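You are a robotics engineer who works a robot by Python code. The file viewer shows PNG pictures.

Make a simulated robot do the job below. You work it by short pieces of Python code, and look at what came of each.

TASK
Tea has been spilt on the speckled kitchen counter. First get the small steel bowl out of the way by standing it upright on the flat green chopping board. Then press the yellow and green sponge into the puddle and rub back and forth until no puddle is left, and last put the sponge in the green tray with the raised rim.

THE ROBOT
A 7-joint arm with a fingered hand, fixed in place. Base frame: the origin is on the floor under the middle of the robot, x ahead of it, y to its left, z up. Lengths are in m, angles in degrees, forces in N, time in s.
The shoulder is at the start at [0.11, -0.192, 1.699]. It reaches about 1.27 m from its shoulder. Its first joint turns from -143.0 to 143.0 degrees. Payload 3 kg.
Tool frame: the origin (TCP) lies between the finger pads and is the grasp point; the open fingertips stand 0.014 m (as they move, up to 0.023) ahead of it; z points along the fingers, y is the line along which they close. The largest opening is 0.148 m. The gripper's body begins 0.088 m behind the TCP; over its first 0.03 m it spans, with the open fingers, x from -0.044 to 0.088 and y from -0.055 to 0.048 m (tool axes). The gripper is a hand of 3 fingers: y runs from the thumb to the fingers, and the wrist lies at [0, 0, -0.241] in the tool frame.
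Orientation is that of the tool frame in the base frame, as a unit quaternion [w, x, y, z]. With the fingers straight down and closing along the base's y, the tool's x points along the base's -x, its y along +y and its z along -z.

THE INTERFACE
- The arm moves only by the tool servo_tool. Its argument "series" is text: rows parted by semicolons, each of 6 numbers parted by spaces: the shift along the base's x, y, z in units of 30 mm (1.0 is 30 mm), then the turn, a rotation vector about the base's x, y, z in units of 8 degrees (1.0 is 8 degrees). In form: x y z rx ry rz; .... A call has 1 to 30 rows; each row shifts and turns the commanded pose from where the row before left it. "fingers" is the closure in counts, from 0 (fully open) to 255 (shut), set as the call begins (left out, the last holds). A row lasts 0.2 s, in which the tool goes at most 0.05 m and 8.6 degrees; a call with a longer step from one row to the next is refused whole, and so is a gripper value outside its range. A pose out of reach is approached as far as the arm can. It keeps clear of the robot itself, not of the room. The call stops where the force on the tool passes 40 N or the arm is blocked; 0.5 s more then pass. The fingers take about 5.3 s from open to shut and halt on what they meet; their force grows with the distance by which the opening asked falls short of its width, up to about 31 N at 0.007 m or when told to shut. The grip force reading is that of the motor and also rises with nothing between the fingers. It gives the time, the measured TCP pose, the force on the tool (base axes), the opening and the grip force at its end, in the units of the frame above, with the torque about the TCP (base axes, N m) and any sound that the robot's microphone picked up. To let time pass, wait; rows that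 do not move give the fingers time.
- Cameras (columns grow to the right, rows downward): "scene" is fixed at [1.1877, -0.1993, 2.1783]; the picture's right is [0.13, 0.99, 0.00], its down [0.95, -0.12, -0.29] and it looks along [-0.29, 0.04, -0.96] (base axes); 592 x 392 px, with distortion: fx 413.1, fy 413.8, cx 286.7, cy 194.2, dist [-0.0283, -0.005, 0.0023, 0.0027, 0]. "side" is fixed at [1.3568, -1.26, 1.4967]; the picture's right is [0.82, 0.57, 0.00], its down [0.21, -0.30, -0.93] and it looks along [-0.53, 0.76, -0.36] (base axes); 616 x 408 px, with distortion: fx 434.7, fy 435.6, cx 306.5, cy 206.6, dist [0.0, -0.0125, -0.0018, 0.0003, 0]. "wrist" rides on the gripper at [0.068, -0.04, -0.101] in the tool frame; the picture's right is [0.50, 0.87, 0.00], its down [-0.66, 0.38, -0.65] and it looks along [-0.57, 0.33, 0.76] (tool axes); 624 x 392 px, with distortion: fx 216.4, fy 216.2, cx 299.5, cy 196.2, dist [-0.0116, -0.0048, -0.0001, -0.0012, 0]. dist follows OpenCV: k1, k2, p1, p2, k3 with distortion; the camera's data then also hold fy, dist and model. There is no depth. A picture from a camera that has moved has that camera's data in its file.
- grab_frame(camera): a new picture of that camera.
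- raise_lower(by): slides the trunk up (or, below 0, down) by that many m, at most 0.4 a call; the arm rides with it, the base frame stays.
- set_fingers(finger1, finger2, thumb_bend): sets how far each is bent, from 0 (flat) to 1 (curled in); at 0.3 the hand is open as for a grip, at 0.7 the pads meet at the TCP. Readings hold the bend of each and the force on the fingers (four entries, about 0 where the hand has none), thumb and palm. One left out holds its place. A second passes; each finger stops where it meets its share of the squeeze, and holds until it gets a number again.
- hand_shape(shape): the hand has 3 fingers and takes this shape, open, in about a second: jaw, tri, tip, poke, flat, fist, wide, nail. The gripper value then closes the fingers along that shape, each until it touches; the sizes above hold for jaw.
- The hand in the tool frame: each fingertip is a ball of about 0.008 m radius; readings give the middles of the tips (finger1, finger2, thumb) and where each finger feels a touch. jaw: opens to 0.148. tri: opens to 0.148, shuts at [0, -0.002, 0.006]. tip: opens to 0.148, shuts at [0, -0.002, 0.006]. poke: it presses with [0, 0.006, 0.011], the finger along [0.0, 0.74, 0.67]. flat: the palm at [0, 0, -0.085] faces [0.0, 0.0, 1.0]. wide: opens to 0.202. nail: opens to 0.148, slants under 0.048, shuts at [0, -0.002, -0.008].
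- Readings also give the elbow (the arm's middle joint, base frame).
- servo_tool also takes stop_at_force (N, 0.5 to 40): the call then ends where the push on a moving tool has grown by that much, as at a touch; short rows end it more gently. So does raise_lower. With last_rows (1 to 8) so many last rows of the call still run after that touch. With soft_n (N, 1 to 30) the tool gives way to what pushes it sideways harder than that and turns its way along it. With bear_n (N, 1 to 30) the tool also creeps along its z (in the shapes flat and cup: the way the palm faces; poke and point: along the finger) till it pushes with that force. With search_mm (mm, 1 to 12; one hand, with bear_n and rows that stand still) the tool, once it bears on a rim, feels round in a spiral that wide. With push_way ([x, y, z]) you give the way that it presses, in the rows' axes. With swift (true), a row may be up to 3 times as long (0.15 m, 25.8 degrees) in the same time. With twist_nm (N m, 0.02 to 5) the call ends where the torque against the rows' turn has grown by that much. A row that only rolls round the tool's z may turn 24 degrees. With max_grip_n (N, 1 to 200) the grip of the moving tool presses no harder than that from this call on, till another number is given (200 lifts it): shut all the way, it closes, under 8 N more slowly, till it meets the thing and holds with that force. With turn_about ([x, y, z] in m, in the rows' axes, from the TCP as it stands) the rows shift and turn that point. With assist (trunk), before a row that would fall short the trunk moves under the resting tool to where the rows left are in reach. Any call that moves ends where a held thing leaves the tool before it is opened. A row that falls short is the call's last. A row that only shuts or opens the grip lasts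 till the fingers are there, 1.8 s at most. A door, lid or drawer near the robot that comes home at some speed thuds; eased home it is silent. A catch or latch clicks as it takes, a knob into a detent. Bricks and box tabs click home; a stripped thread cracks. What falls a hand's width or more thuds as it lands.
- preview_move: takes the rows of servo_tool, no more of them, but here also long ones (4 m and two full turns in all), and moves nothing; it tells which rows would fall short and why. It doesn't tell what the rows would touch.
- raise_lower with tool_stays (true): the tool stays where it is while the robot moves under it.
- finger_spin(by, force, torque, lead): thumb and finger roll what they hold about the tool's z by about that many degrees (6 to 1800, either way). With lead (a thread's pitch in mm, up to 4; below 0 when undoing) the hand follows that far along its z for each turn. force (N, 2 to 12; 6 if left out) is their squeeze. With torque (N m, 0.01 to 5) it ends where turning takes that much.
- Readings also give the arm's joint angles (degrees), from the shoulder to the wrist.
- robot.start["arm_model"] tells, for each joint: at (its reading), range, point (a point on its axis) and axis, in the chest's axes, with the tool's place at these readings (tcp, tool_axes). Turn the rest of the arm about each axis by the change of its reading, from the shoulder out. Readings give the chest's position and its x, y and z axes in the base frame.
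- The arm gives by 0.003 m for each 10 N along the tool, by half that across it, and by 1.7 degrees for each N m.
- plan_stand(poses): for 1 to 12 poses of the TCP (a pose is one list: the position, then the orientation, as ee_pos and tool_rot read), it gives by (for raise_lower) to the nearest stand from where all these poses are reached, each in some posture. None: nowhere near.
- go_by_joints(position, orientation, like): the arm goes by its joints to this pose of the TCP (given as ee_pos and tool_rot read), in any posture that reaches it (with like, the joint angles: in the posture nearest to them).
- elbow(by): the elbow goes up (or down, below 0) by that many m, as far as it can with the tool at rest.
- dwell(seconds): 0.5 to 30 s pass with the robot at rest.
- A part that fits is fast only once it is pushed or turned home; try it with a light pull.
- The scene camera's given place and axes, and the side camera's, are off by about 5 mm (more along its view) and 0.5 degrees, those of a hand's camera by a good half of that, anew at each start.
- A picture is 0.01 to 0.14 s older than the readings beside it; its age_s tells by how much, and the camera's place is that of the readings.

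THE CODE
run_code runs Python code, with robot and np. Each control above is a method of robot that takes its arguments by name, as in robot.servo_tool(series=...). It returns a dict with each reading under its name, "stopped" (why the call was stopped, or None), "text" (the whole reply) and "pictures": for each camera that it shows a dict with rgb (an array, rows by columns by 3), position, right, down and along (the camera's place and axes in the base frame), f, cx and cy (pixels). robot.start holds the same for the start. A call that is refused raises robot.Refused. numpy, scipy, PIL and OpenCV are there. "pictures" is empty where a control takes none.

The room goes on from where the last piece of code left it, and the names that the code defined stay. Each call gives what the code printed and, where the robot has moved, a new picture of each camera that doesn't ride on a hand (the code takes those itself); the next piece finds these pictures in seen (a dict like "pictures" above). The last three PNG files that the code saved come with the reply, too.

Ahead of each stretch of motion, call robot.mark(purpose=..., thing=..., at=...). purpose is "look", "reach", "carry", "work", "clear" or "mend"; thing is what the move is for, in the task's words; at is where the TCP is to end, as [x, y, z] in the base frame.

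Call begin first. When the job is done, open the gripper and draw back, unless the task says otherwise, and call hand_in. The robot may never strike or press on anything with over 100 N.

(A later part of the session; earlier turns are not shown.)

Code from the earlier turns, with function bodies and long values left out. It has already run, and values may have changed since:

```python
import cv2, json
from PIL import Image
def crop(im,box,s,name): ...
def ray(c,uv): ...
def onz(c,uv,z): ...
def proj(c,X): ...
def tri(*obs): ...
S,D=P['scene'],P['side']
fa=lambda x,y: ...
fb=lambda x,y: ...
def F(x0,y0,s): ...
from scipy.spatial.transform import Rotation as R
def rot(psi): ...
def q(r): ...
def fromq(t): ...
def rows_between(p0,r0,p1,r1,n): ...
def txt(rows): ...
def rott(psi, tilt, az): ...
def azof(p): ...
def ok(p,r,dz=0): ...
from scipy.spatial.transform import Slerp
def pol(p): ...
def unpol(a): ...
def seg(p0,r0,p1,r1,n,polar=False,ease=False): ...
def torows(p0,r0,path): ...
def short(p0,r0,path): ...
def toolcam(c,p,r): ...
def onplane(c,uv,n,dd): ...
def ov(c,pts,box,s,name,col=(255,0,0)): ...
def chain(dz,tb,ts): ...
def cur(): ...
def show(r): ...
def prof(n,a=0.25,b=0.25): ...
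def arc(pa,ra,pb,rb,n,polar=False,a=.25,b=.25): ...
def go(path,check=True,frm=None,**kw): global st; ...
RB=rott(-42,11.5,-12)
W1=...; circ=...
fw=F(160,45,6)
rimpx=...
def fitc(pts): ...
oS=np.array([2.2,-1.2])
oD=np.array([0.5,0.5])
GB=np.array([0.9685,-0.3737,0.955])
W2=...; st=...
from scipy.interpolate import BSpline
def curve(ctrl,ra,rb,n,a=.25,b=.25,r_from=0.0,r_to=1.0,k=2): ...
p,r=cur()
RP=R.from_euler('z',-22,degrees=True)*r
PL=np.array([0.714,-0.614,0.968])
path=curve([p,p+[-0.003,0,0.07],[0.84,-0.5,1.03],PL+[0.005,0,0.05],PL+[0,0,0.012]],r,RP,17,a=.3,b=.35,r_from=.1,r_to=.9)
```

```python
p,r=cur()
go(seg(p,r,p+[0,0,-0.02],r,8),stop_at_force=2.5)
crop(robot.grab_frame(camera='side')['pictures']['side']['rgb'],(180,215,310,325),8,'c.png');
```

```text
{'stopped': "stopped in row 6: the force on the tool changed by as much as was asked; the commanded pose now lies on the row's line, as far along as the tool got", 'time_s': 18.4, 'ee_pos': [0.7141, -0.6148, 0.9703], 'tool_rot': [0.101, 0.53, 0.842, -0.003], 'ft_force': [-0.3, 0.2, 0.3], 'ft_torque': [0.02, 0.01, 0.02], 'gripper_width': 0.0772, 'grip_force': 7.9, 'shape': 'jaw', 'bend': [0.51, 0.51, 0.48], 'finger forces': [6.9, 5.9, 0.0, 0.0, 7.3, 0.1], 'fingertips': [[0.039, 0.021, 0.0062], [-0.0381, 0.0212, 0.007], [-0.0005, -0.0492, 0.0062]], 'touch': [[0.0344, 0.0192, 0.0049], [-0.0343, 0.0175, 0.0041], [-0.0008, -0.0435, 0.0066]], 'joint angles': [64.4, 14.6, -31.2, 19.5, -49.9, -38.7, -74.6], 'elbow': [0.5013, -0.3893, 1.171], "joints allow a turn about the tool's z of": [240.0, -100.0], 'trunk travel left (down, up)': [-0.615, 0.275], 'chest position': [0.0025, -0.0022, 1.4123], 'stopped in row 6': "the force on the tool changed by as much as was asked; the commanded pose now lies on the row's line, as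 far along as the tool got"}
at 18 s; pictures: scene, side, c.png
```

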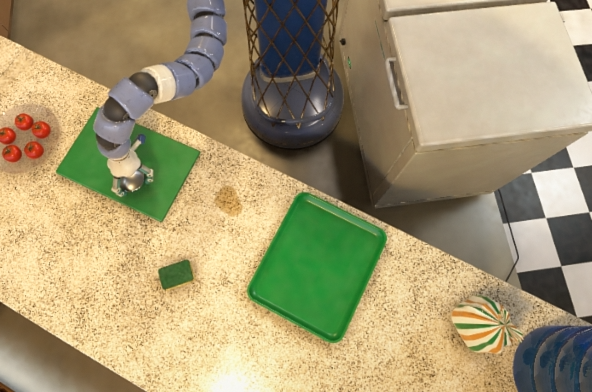

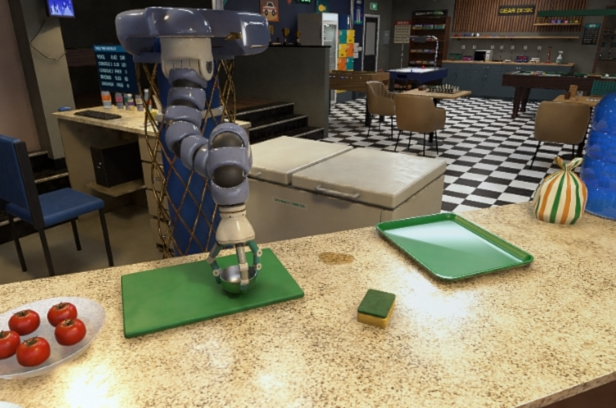

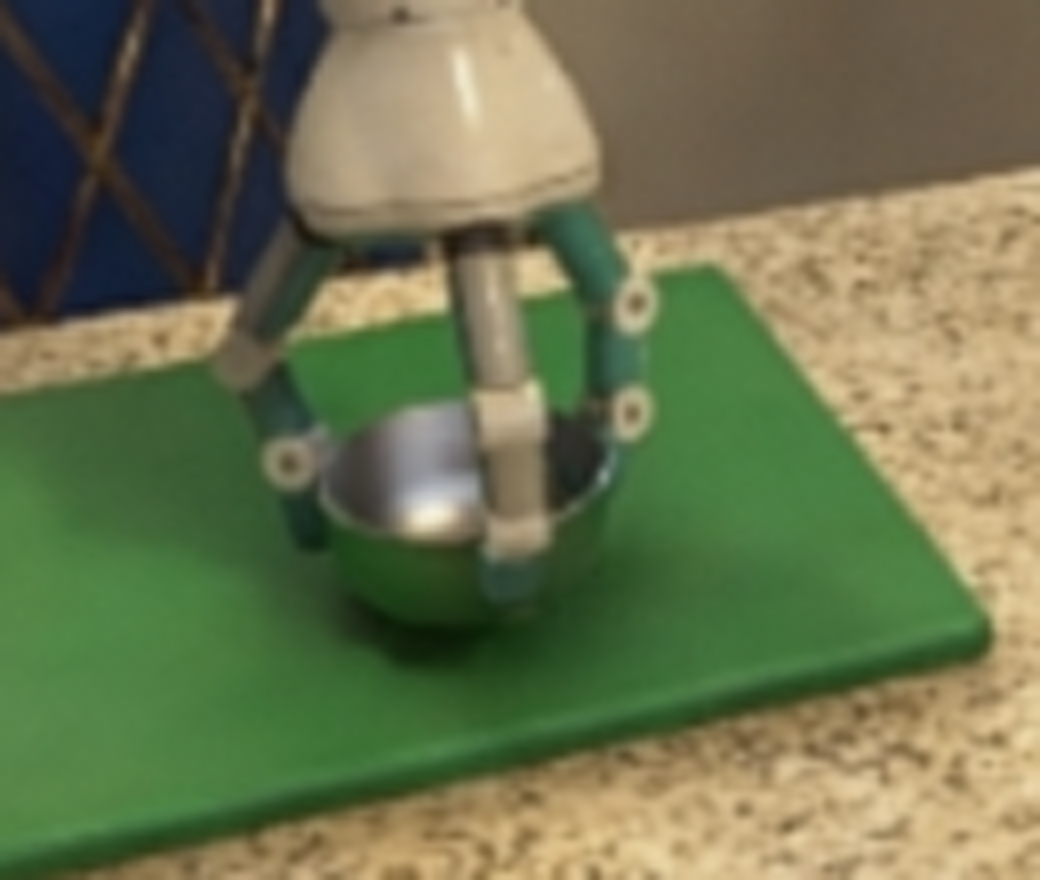

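```python
SPc=np.array([[0.9955,-0.553],[1.058,-0.539],[1.0385,-0.4465],[0.976,-0.4597]]);C=SPc.mean(0)
AZ=12.0;U=np.array([np.cos(np.radians(AZ)),np.sin(np.radians(AZ)),0]);V=np.array([-U[1],U[0],0])
p,r=cur()
for tl,ts,du in [(15,23,0.037),(17,22,0.037),(17,21,0.037),(17,24,0.033)]:
    RL=rott(-66,tl,-25);pl=p+[0.004,0.0,0.058]
    RS=rott(AZ-90,ts,AZ);GS=np.r_[C,0.94]-U*du
    path=seg(p,r,pl,RL,4)+seg(pl,RL,GS+[-0.015,0,0.065],RS,10)+seg(GS+[-0.015,0,0.065],RS,GS,RS,5)
    print(tl,ts,du,GS,short(p,r,path)[1].split('\n')[0])
```

```text
15 23 0.037 [ 0.9808 -0.5072  0.94  ] every row is in reach
17 22 0.037 [ 0.9808 -0.5072  0.94  ] every row is in reach
17 21 0.037 [ 0.9808 -0.5072  0.94  ] every row is in reach
17 24 0.033 [ 0.9847 -0.5064  0.94  ] every row is in reach
at 18 s; pictures: scene, side
```

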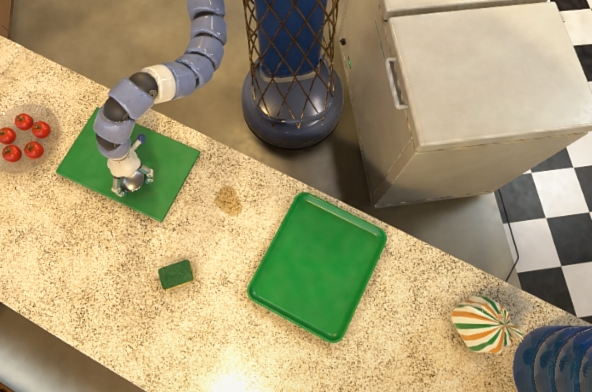

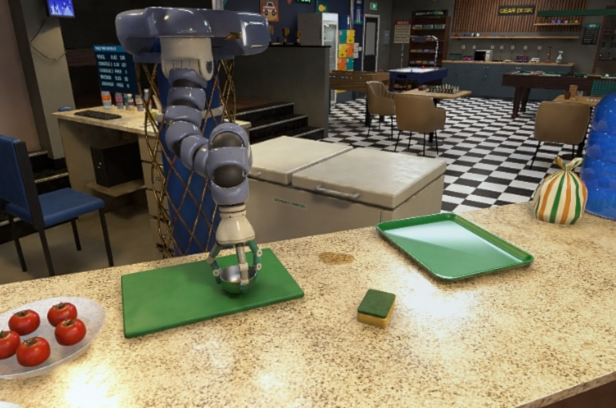

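```python
p,r=cur()
RL=rott(-66,15,-25);pl=p+[0.003,0.0,0.058]
robot.mark(purpose='clear',thing='small steel bowl',at=pl.tolist())
st=robot.servo_tool(series='0 0 0 0 0 0',fingers=66);show(st)
if st['gripper_width']>0.1:
    p,r=cur()
    go(arc(p,r,pl,RL,5,a=.4,b=.3),fingers=30)
W5=robot.grab_frame(camera='wrist')['pictures']['wrist']
crop(W5['rgb'],(0,0,624,392),2,'a.png')
crop(robot.grab_frame(camera='side')['pictures']['side']['rgb'],(180,205,310,315),8,'c.png');
print(cur()[0]+cur()[1].apply(st['fingertips']))
```

```text
{'stopped': None, 'time_s': 19.8, 'ee_pos': [0.7141, -0.6147, 0.9704], 'tool_rot': [0.102, 0.53, 0.842, -0.004], 'ft_force': [0.3, 0.2, -0.5], 'mean force': [0.04, 0.08, -0.02], 'ft_torque': [-0.01, -0.02, -0.01], 'gripper_width': 0.1094, 'grip_force': 0.0, 'shape': 'jaw', 'bend': [0.4, 0.4, 0.41], 'finger forces': [0.0, 0.0, 0.0, 0.1, 0.0, 0.0], 'fingertips': [[0.054, 0.0315, 0.0056], [-0.054, 0.0313, 0.0058], [-0.0004, -0.0632, 0.007]], 'joint angles': [64.4, 14.6, -31.2, 19.5, -49.9, -38.6, -74.7], 'elbow': [0.501, -0.3894, 1.1725], "joints allow a turn about the tool's z of": [240.0, -100.0], 'trunk travel left (down, up)': [-0.615, 0.275], 'chest position': [0.0025, -0.0022, 1.4123]}
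{'stopped': None, 'time_s': 21.5, 'ee_pos': [0.7164, -0.6141, 1.0298], 'tool_rot': [0.128, 0.539, 0.832, 0.017], 'ft_force': [-0.7, -0.2, -0.8], 'ft_torque': [0.02, 0.0, -0.02], 'gripper_width': 0.1299, 'grip_force': 0.1, 'shape': 'jaw', 'bend': [0.35, 0.35, 0.35], 'finger forces': [0.0, 0.0, 0.0, 0.0, 0.0, 0.1], 'fingertips': [[0.0637, 0.0361, 0.0066], [-0.0624, 0.0367, 0.005], [-0.0001, -0.0739, 0.0056]], 'joint angles': [68.0, 15.2, -35.2, 19.9, -53.3, -39.3, -74.4], 'elbow': [0.4966, -0.3885, 1.2095], "joints allow a turn about the tool's z of": [240.0, -90.0], 'trunk travel left (down, up)': [-0.615, 0.275], 'chest position': [0.0013, -0.0031, 1.4126]}
[[ 0.7256 -0.5423  1.017 ]
 [ 0.7744 -0.6556  1.0432]
 [ 0.6517 -0.6457  1.0121]]
at 21 s; pictures: scene, side, a.png, c.png
```

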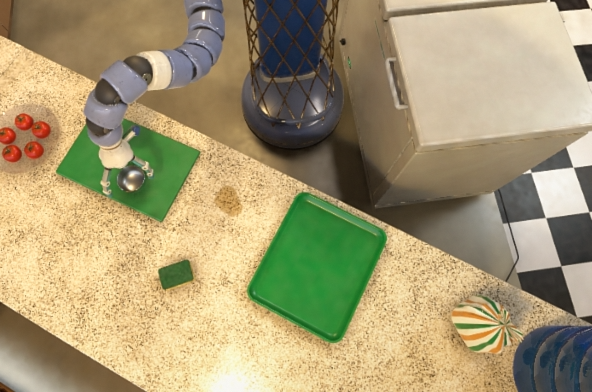

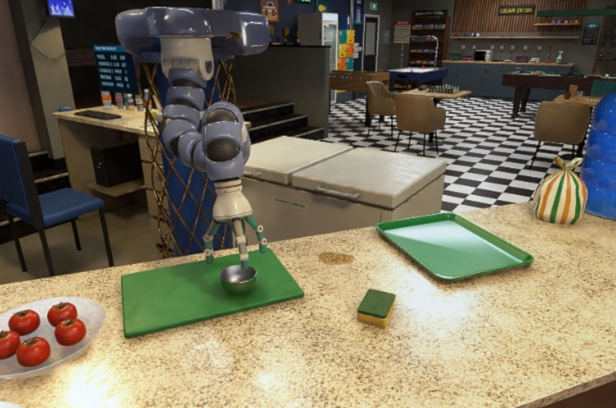

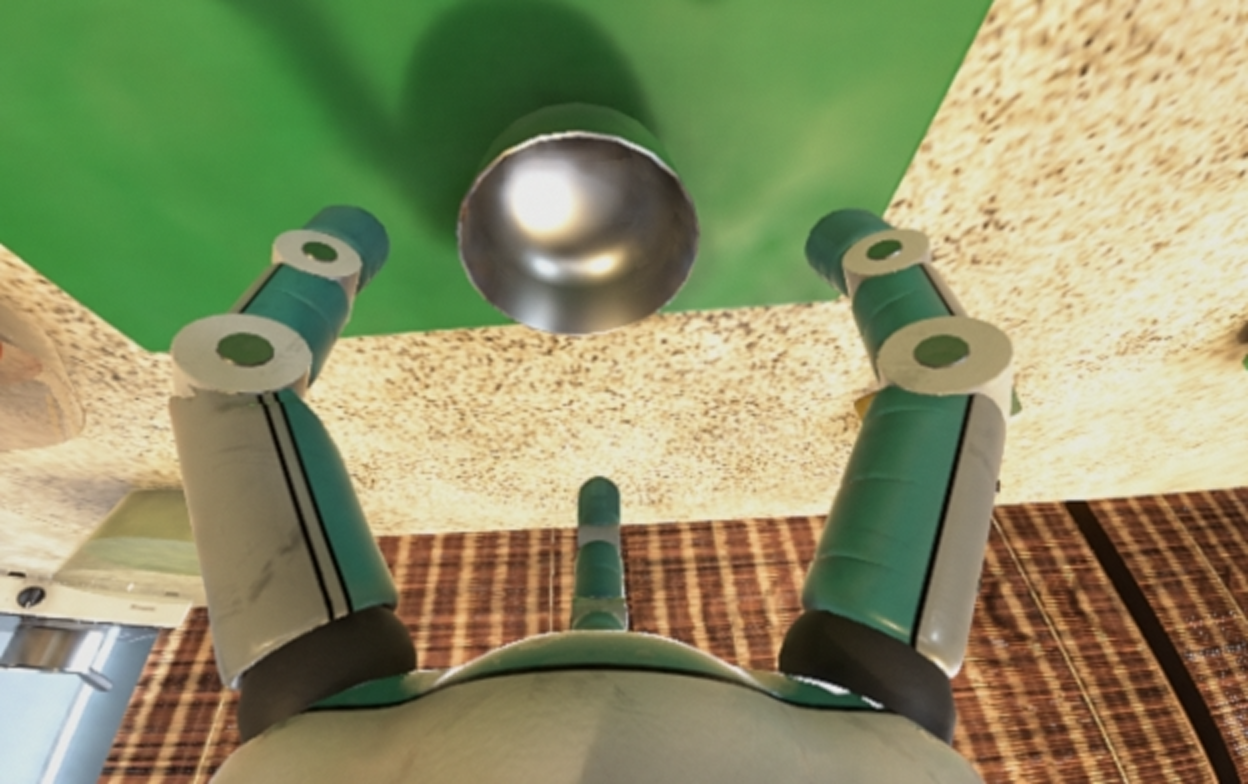

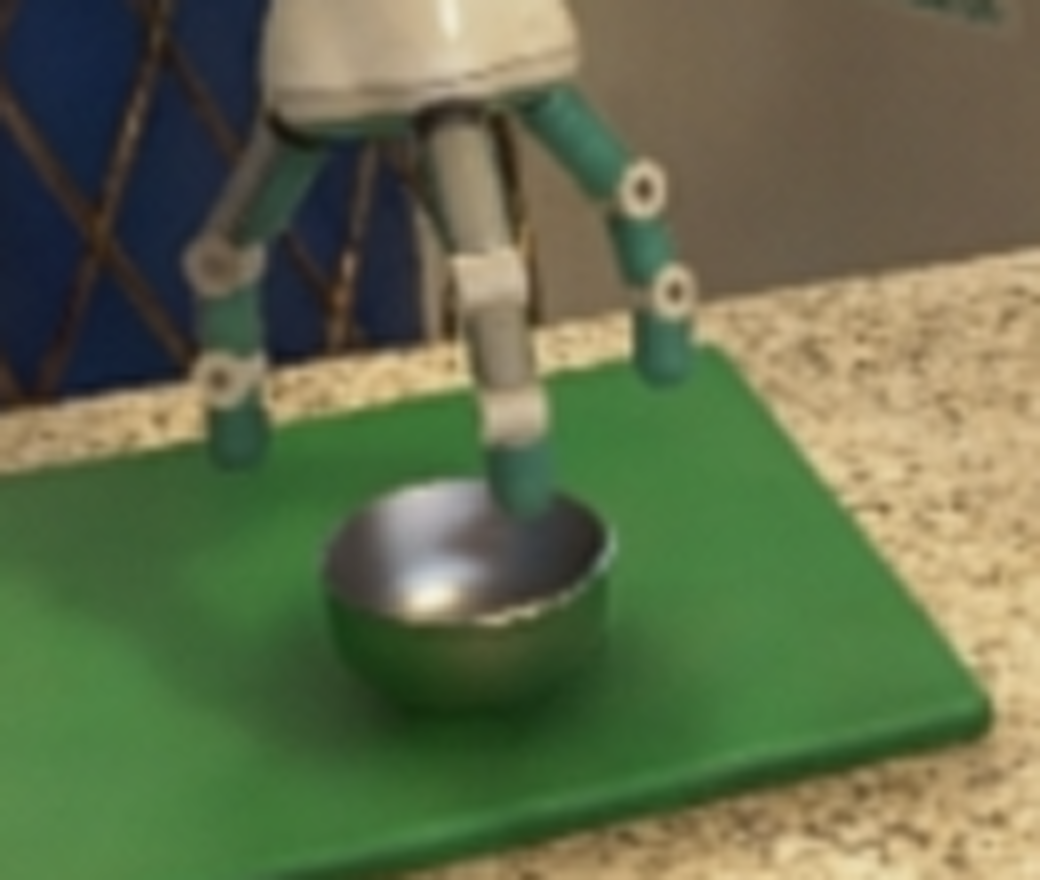

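```python
RS=rott(AZ-90,22,AZ);GS=np.r_[C,0.941]-U*0.038
robot.mark(purpose='reach',thing='yellow and green sponge',at=GS.tolist())
st=robot.set_fingers(finger1=0.33,finger2=0.33,thumb_bend=0.72);show(st)
p,r=cur()
pre=GS+[0,0,0.045]-U*0.008
go(curve([p,[0.86,-0.555,1.04],pre+[-0.02,-0.005,0.04],pre],r,RS,12,a=.3,b=.4,r_to=.8))
W6=robot.grab_frame(camera='wrist')['pictures']['wrist'];pose6=cur()
SP=np.c_[SPc,[0.953]*4];SPb=np.c_[SPc,[0.925]*4]
ov(W6,np.r_[SP,SPb],(0,0,624,392),2,'a.png')
D6=robot.grab_frame(camera='side')['pictures']['side']
tips6=cur()[0]+cur()[1].apply(st['fingertips'])
ov(D6,tips6,(310,220,430,340),8,'c.png');
print(tips6)
```

```text
{'stopped': None, 'time_s': 22.8, 'ee_pos': [0.7166, -0.6141, 1.0297], 'tool_rot': [0.128, 0.539, 0.832, 0.017], 'ft_force': [0.2, -0.4, -0.3], 'mean force': [0.32, 0.04, 0.01], 'ft_torque': [0.03, 0.01, 0.03], 'gripper_width': 0.0897, 'grip_force': 0.0, 'shape': 'fingers', 'bend': [0.33, 0.33, 0.38], 'finger forces': [0.0, 0.0, 0.0, 0.0, 0.0, 0.0], 'fingertips': [[0.0657, 0.0383, 0.0059], [-0.0671, 0.0376, 0.0059], [0.0006, -0.0429, 0.0096]], 'joint angles': [68.0, 15.2, -35.2, 19.9, -53.2, -39.3, -74.3], 'elbow': [0.4966, -0.3885, 1.2095], 'trunk travel left (down, up)': [-0.615, 0.275], 'chest position': [0.0013, -0.0031, 1.4126]}
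{'stopped': None, 'time_s': 25.9, 'ee_pos': [0.9716, -0.5112, 0.9868], 'tool_rot': [0.119, 0.618, 0.763, 0.149], 'ft_force': [-0.1, 0.6, -1.0], 'ft_torque': [0.02, -0.01, -0.02], 'gripper_width': 0.0638, 'grip_force': 0.0, 'shape': 'fingers', 'bend': [0.33, 0.33, 0.72], 'finger forces': [0.0, 0.0, 0.0, 0.1, 0.1, 0.1], 'fingertips': [[0.0674, 0.0385, 0.007], [-0.0671, 0.0376, 0.0059], [0.0006, -0.0037, 0.0044]], 'joint angles': [44.4, 28.9, -13.3, 1.6, 9.8, -24.7, -31.1], 'elbow': [0.614, -0.4566, 1.2845], "joints allow a turn about the tool's z of": [220.0, -140.0], 'trunk travel left (down, up)': [-0.615, 0.275], 'chest position': [0.0037, -0.0041, 1.4113]}
[[ 0.9951 -0.4373  0.9949]
 [ 1.0218 -0.5691  0.9952]
 [ 0.9697 -0.511   0.9813]]
at 26 s; pictures: scene, side, a.png, c.png
```

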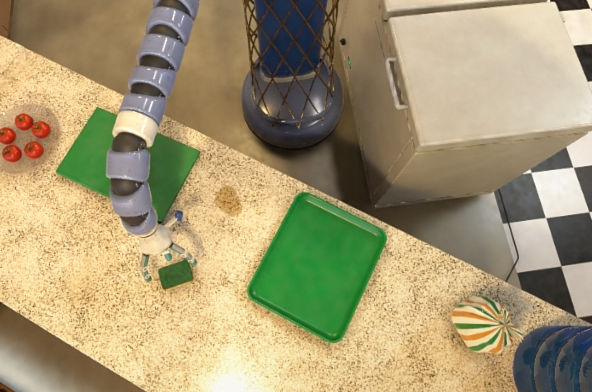

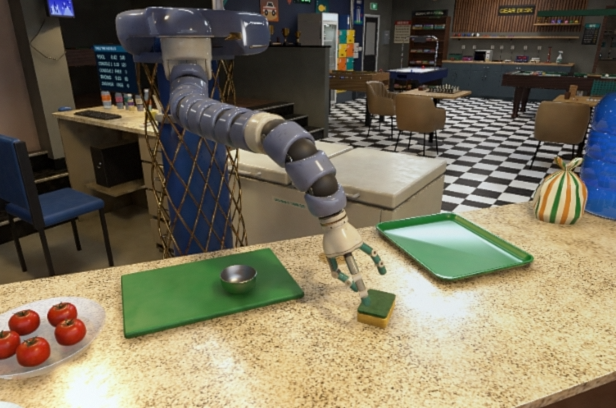

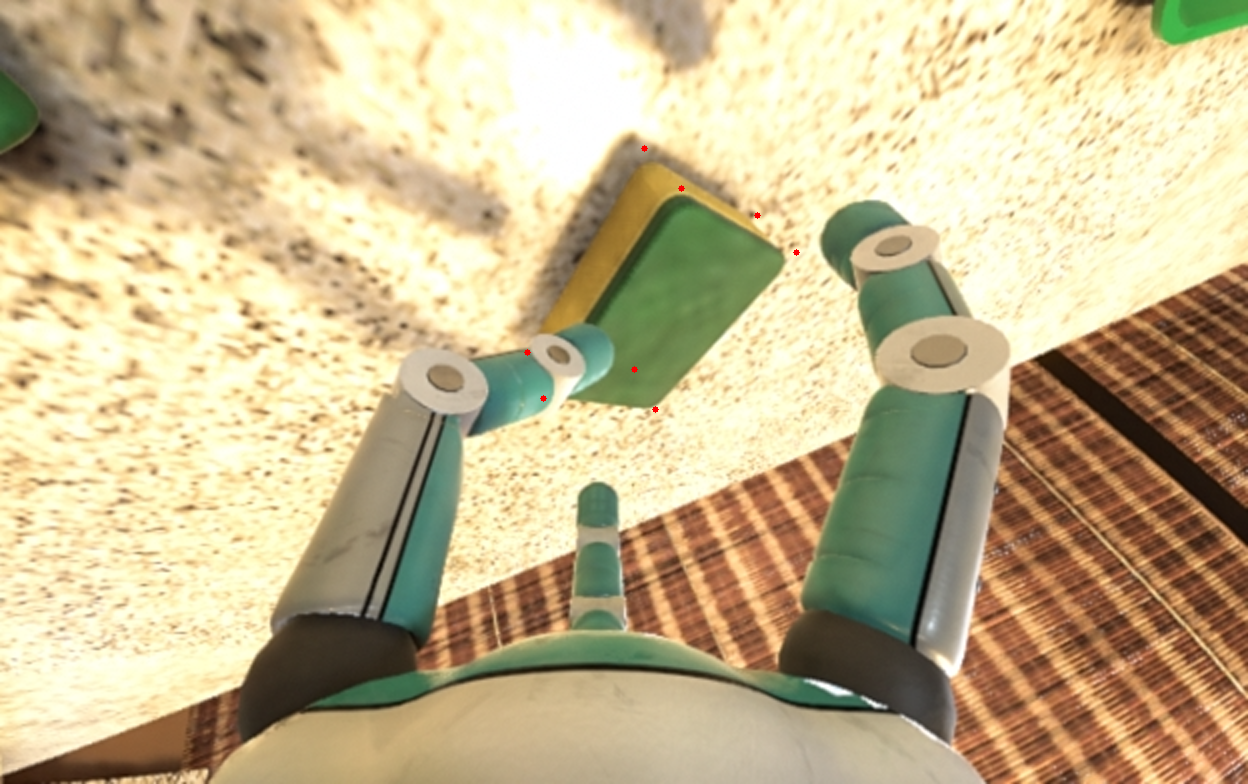

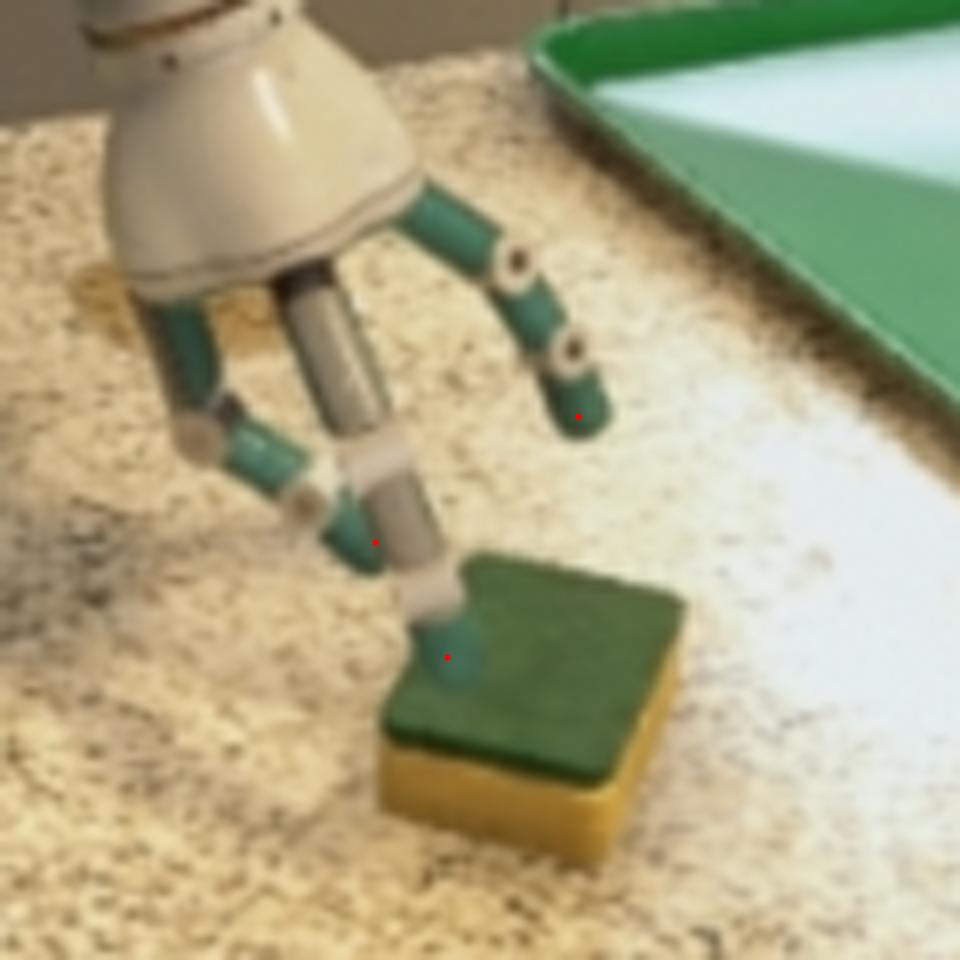

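```python
def ortho(c,cen,z,hw=0.1,res=0.0005,u=U,v=V):
    n=int(2*hw/res);g=(np.arange(n)+.5)*res-hw
    A,Bv=np.meshgrid(g,g,indexing='ij')
    X=np.r_[cen[:2],z]+A.reshape(-1,1)*u+Bv.reshape(-1,1)*v
    uv=proj(c,X).reshape(n,n,2).astype(np.float32)
    return cv2.remap(np.ascontiguousarray(c['rgb']),uv[...,0],uv[...,1],cv2.INTER_CUBIC)
def hp(im):
    g=im[...,2].astype(np.float32);m=((im[...,0]>170)&(im[...,2]>90)).astype(np.uint8)
    m=cv2.erode(cv2.morphologyEx(m,cv2.MORPH_CLOSE,np.ones((7,7))),np.ones((13,13)))
    return (cv2.GaussianBlur(g,(0,0),1)-cv2.GaussianBlur(g,(0,0),4))*m
def match(a,b,m=10):
    a,b=hp(a),hp(b);r=cv2.matchTemplate(a,b[m:-m,m:-m],cv2.TM_CCORR_NORMED);i=np.unravel_index(r.argmax(),r.shape);return int(i[0]-m),int(i[1]-m),round(float(r.max()),2)
for z in (0.920,0.923,0.925,0.927,0.930):
    cen=np.array([0.93,-0.45])
    o=[ortho(c,cen,z,0.11,0.001) for c in (W1,W2,W6)]
    print(z,match(o[0],o[1]),match(o[0],o[2]),match(o[1],o[2]))
def grid(im,res=0.00025,hw=0.07):
    im=im.copy();n=im.shape[0]
    for k in np.arange(-6,7):
        x=int((k*0.01+hw)/res);col=(255,0,0) if k==0 else (0,0,255)
        im[x,::4]=col;im[::4,x]=col
    return im
Image.fromarray(np.vstack([np.hstack([grid(ortho(c,C,z,0.07,0.00025)) for c in (W1,W6)]) for z in (0.953,0.925)])).save('a.png')
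```

```text
0.92 (0, 2, 0.61) (1, 0, 0.57) (1, -2, 0.42)
0.923 (0, 0, 0.62) (1, 1, 0.59) (1, 1, 0.43)
0.925 (0, -1, 0.59) (1, 2, 0.57) (1, 3, 0.43)
0.927 (0, -2, 0.54) (1, 2, 0.57) (1, 5, 0.43)
0.93 (0, -4, 0.45) (1, 3, 0.53) (1, 8, 0.41)
at 26 s; pictures: a.png
```

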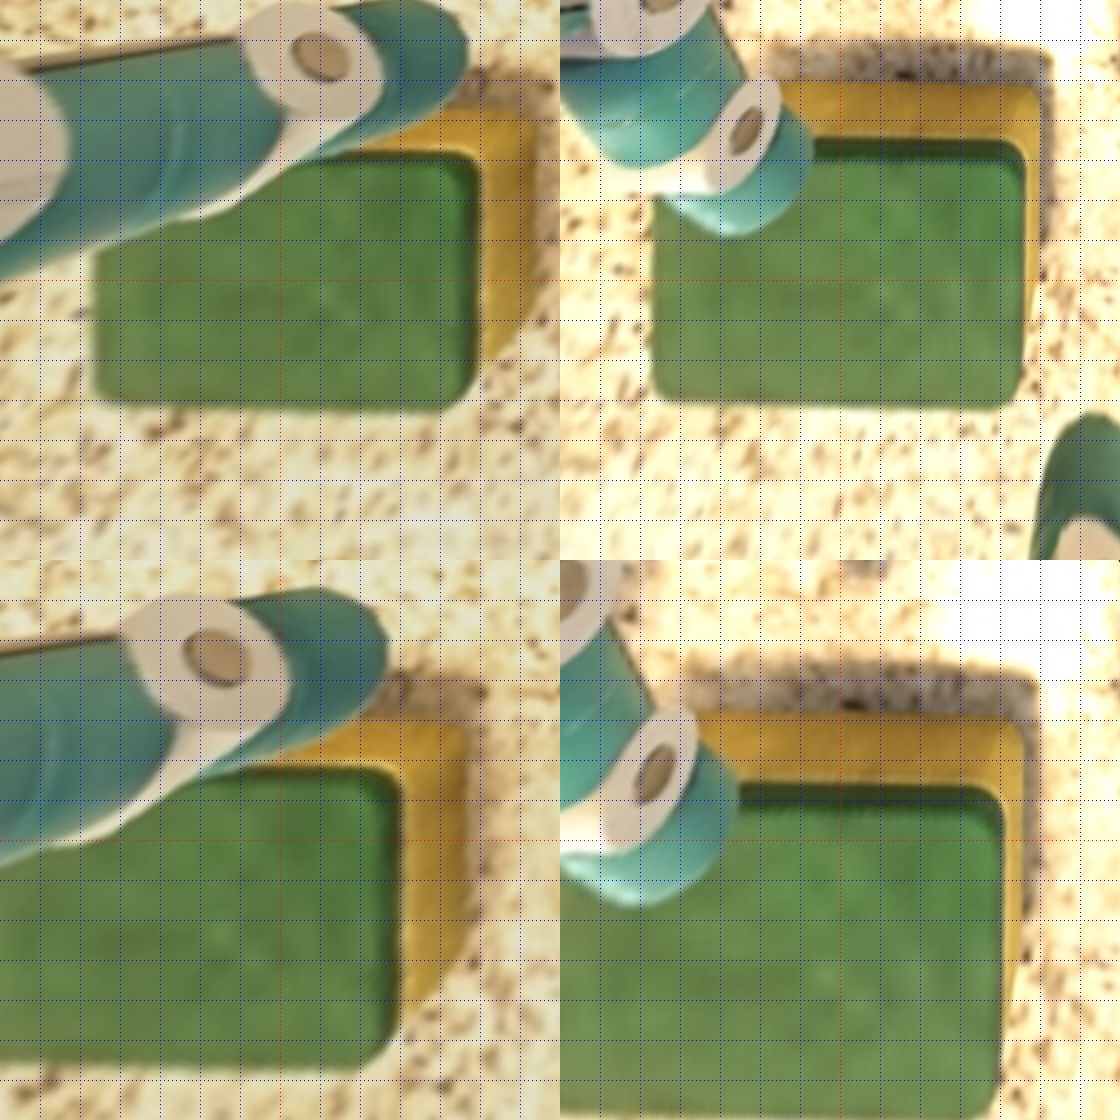

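```python
AZ=11.0;U=np.array([np.cos(np.radians(AZ)),np.sin(np.radians(AZ)),0]);V=np.array([-U[1],U[0],0])
RS=rott(AZ-90,22,AZ);GS=np.r_[C,0.9405]-U*0.039
robot.mark(purpose='reach',thing='yellow and green sponge',at=GS.tolist())
p,r=cur()
go(curve([p,GS-U*0.004+[0,0,0.012],GS],r,RS,6,a=.3,b=.5),max_grip_n=20)
W7=robot.grab_frame(camera='wrist')['pictures']['wrist'];pose7=cur()
ov(W7,np.r_[SP,SPb],(0,0,624,392),2,'a.png')
D7=robot.grab_frame(camera='side')['pictures']['side']
tips7=cur()[0]+cur()[1].apply(st['fingertips'])
ov(D7,tips7,(320,240,420,340),9,'c.png');
print(GS,tips7,(tips7-np.r_[C,0])@np.c_[U,V])
```

```text
{'stopped': None, 'time_s': 27.6, 'ee_pos': [0.979, -0.5073, 0.9393], 'tool_rot': [0.124, 0.623, 0.758, 0.148], 'ft_force': [-0.5, -0.6, 1.2], 'ft_torque': [0.03, 0.02, 0.01], 'gripper_width': 0.0636, 'grip_force': 0.9, 'shape': 'fingers', 'bend': [0.33, 0.33, 0.72], 'finger forces': [0.0, 0.1, 0.0, 0.1, 1.4, 0.0], 'fingertips': [[0.0674, 0.0385, 0.007], [-0.0671, 0.0376, 0.0059], [0.0006, -0.0037, 0.0044]], 'touch': [None, None, [0.0009, -0.0035, 0.0127]], 'joint angles': [37.8, 28.3, -9.2, 0.5, 10.2, -22.7, -33.2], 'elbow': [0.6239, -0.4501, 1.2626], "joints allow a turn about the tool's z of": [210.0, -130.0], 'trunk travel left (down, up)': [-0.615, 0.275], 'chest position': [0.0036, -0.0039, 1.4114]}
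[ 0.9787 -0.507   0.9405] [[ 1.0036 -0.4338  0.9472]
 [ 1.0283 -0.566   0.9483]
 [ 0.9772 -0.5071  0.9338]] [[-0.0006  0.0672]
 [-0.0016 -0.0673]
 [-0.0405  0.0002]]
at 28 s; pictures: scene, side, a.png, c.png
```

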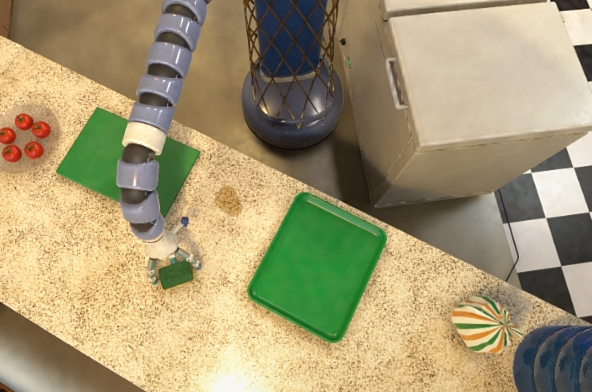

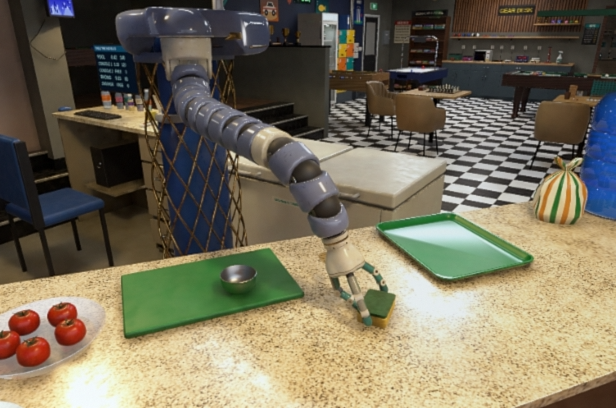

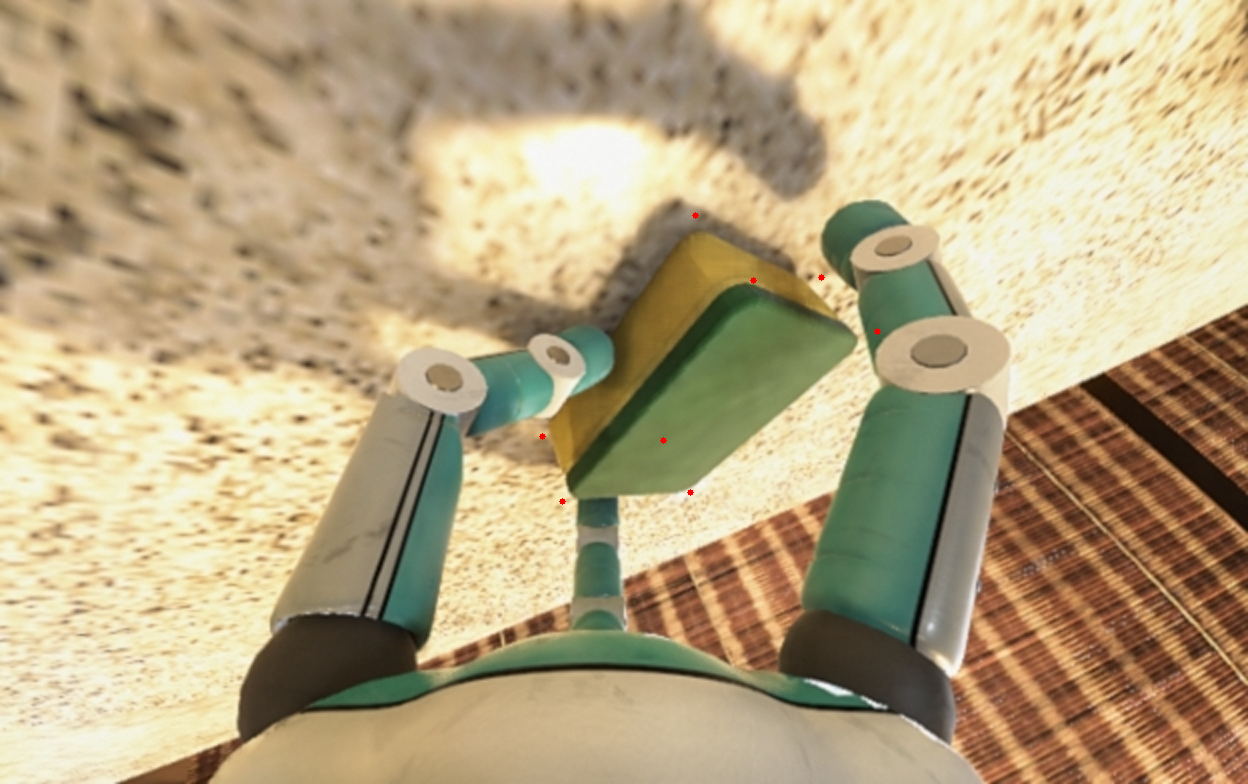

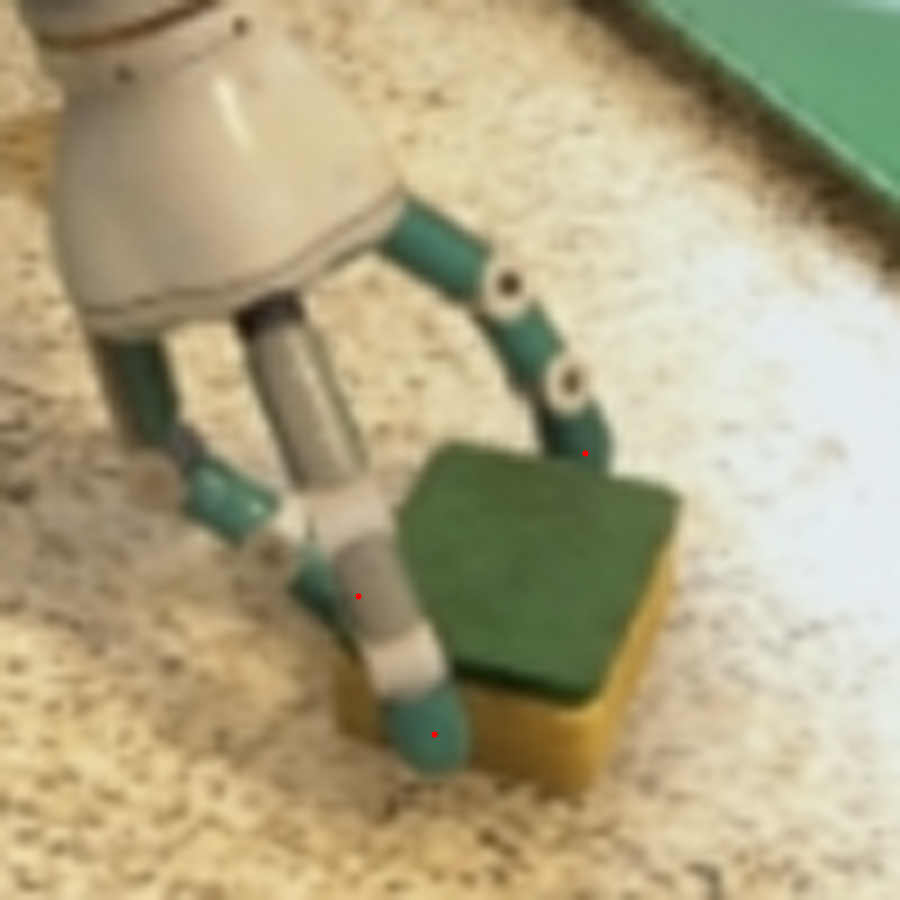

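```python
robot.mark(purpose='reach',thing='yellow and green sponge',at=(cur()[0]+[0,0,0.003]).tolist())
st=robot.servo_tool(series='0 0 0.1 0 0 0');show(st)
st=robot.set_fingers(finger1=0.5,finger2=0.5,thumb_bend=0.735);show(st)
W8=robot.grab_frame(camera='wrist');show(W8);W8=W8['pictures']['wrist'];pose8=cur()
ov(W8,np.r_[SP,SPb],(0,0,624,392),2,'a.png')
D8=robot.grab_frame(camera='side')['pictures']['side']
tips8=cur()[0]+cur()[1].apply(st['fingertips'])
ov(D8,tips8,(320,240,420,340),9,'c.png');
print(tips8,(tips8-np.r_[C,0])@np.c_[U,V])
```

```text
{'stopped': None, 'time_s': 29.2, 'ee_pos': [0.9779, -0.5067, 0.9434], 'tool_rot': [0.124, 0.623, 0.758, 0.148], 'ft_force': [0.9, 0.5, 0.1], 'ft_torque': [0.01, -0.04, -0.01], 'gripper_width': 0.0642, 'grip_force': 0.1, 'shape': 'fingers', 'bend': [0.33, 0.33, 0.71], 'finger forces': [0.0, 0.0, 0.0, 0.1, 0.0, 0.1], 'fingertips': [[0.0674, 0.0385, 0.007], [-0.0671, 0.0376, 0.0059], [0.0006, -0.0037, 0.0044]], 'joint angles': [38.9, 28.4, -9.9, 0.6, 9.9, -22.9, -32.8], 'elbow': [0.6211, -0.4508, 1.2662], "joints allow a turn about the tool's z of": [210.0, -130.0], 'trunk travel left (down, up)': [-0.615, 0.275], 'chest position': [0.0038, -0.0039, 1.4113]}
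{'stopped': None, 'time_s': 30.6, 'ee_pos': [0.9773, -0.507, 0.943], 'tool_rot': [0.124, 0.623, 0.758, 0.148], 'ft_force': [-0.4, 0.3, 1.4], 'mean force': [0.37, 0.03, 0.34], 'ft_torque': [0.0, -0.02, 0.0], 'gripper_width': 0.0395, 'grip_force': 0.1, 'shape': 'fingers', 'bend': [0.46, 0.46, 0.72], 'finger forces': [0.0, 0.0, 0.1, 0.1, 0.1, 0.0], 'fingertips': [[0.0461, 0.0257, 0.007], [-0.0458, 0.0273, 0.0073], [-0.0003, -0.0034, 0.0027]], 'joint angles': [39.5, 28.3, -10.3, 0.7, 9.7, -22.9, -32.5], 'elbow': [0.6225, -0.4485, 1.2657], 'trunk travel left (down, up)': [-0.615, 0.275], 'chest position': [0.0038, -0.0039, 1.4113]}
{'stopped': None, 'taken': ''}
[[ 0.9943 -0.4567  0.9461]
 [ 1.0136 -0.5465  0.9468]
 [ 0.9753 -0.5077  0.9392]] [[-0.0141  0.0464]
 [-0.0123 -0.0455]
 [-0.0425 -0.0001]]
at 31 s; pictures: scene, side, a.png, c.png
```

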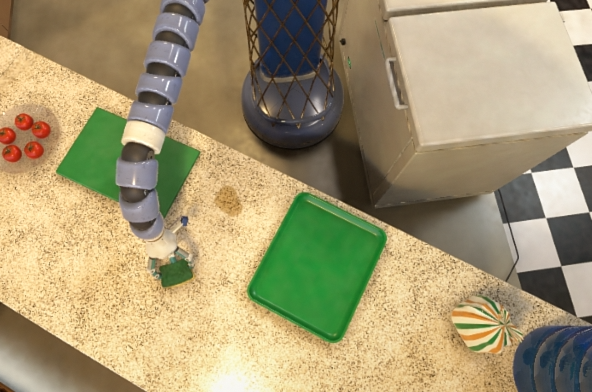

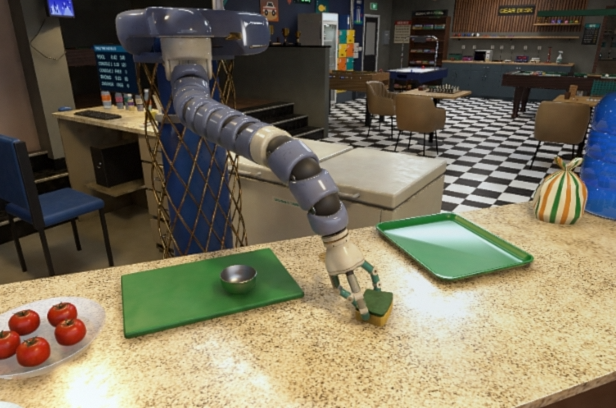

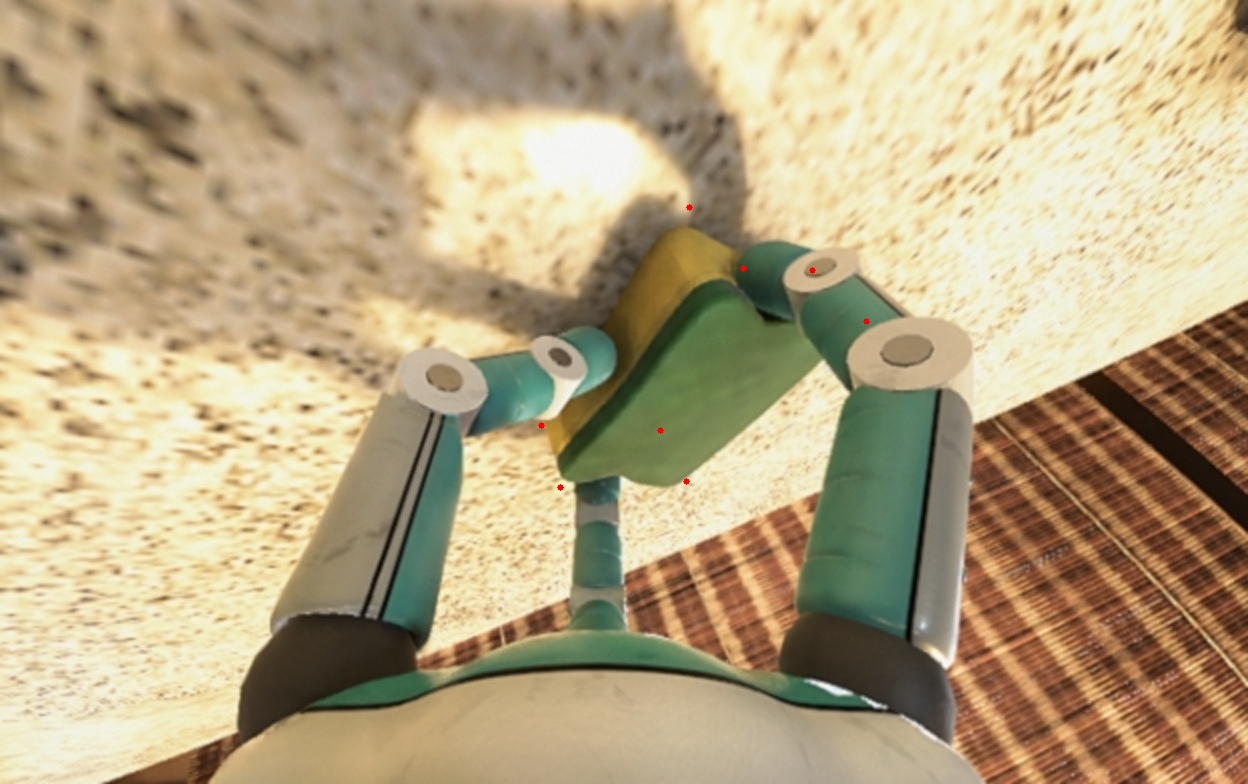

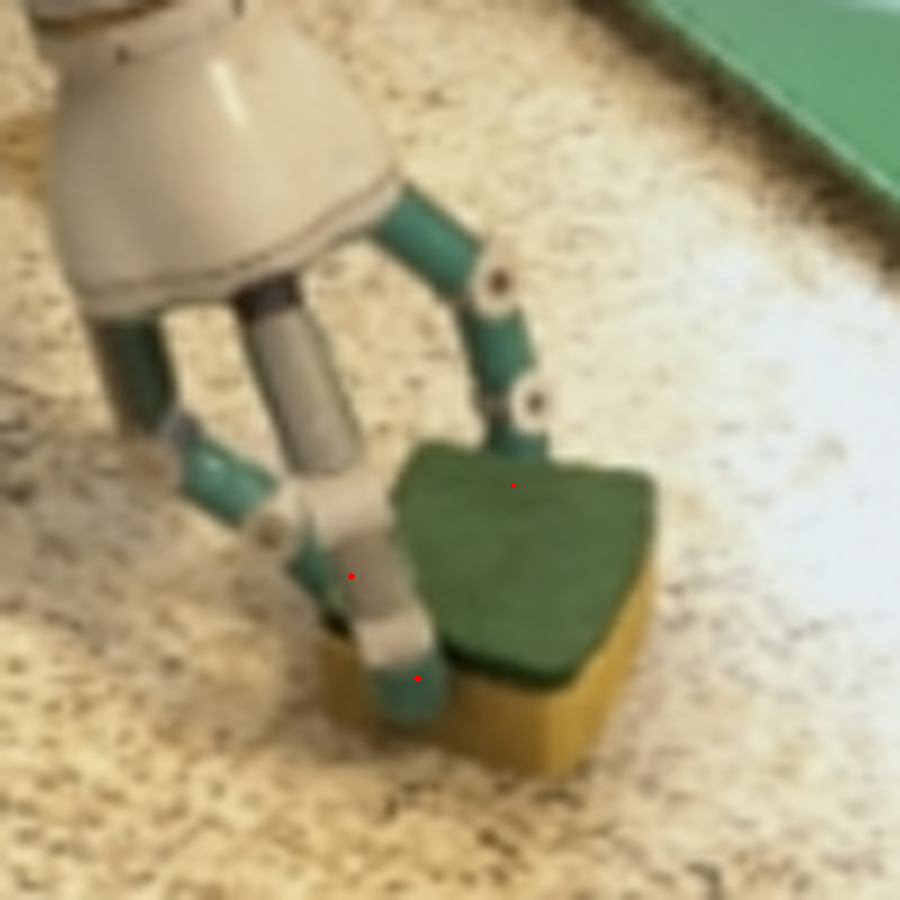

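```python
st=robot.dwell(seconds=0.5);show(st)
W8=robot.grab_frame(camera='wrist')['pictures']['wrist'];pose8=cur()
crop(W8['rgb'],(180,90,500,290),4,'a.png')
D8=robot.grab_frame(camera='side')['pictures']['side']
S8=robot.grab_frame(camera='scene')['pictures']['scene']
tips8=cur()[0]+cur()[1].apply(st['fingertips'])
ov(D8,tips8,(320,240,420,340),9,'c.png');crop(S8['rgb'],(135,220,215,300),10,'b.png')
print(tips8,(tips8-np.r_[C,0])@np.c_[U,V])
```

```text
{'stopped': None, 'time_s': 31.1, 'ee_pos': [0.9772, -0.507, 0.9429], 'tool_rot': [0.124, 0.623, 0.758, 0.148], 'ft_force': [0.6, 0.0, 1.1], 'mean force': [0.36, -0.41, 0.78], 'ft_torque': [0.01, -0.01, 0.01], 'gripper_width': 0.0374, 'grip_force': 0.1, 'shape': 'fingers', 'bend': [0.47, 0.47, 0.72], 'finger forces': [0.0, 0.0, 0.1, 0.0, 0.1, 0.0], 'fingertips': [[0.0441, 0.0244, 0.0062], [-0.0454, 0.0248, 0.0071], [-0.0003, -0.0034, 0.0027]], 'joint angles': [39.5, 28.3, -10.3, 0.7, 9.7, -22.9, -32.5], 'elbow': [0.6225, -0.4485, 1.2657], 'trunk travel left (down, up)': [-0.615, 0.275], 'chest position': [0.0038, -0.0039, 1.4113]}
[[ 0.9931 -0.4589  0.9462]
 [ 1.0111 -0.5466  0.9459]
 [ 0.9752 -0.5077  0.9391]] [[-0.0157  0.0444]
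 [-0.0147 -0.0451]
 [-0.0426 -0.    ]]
at 31 s; pictures: scene, side, a.png, c.png, b.png
```

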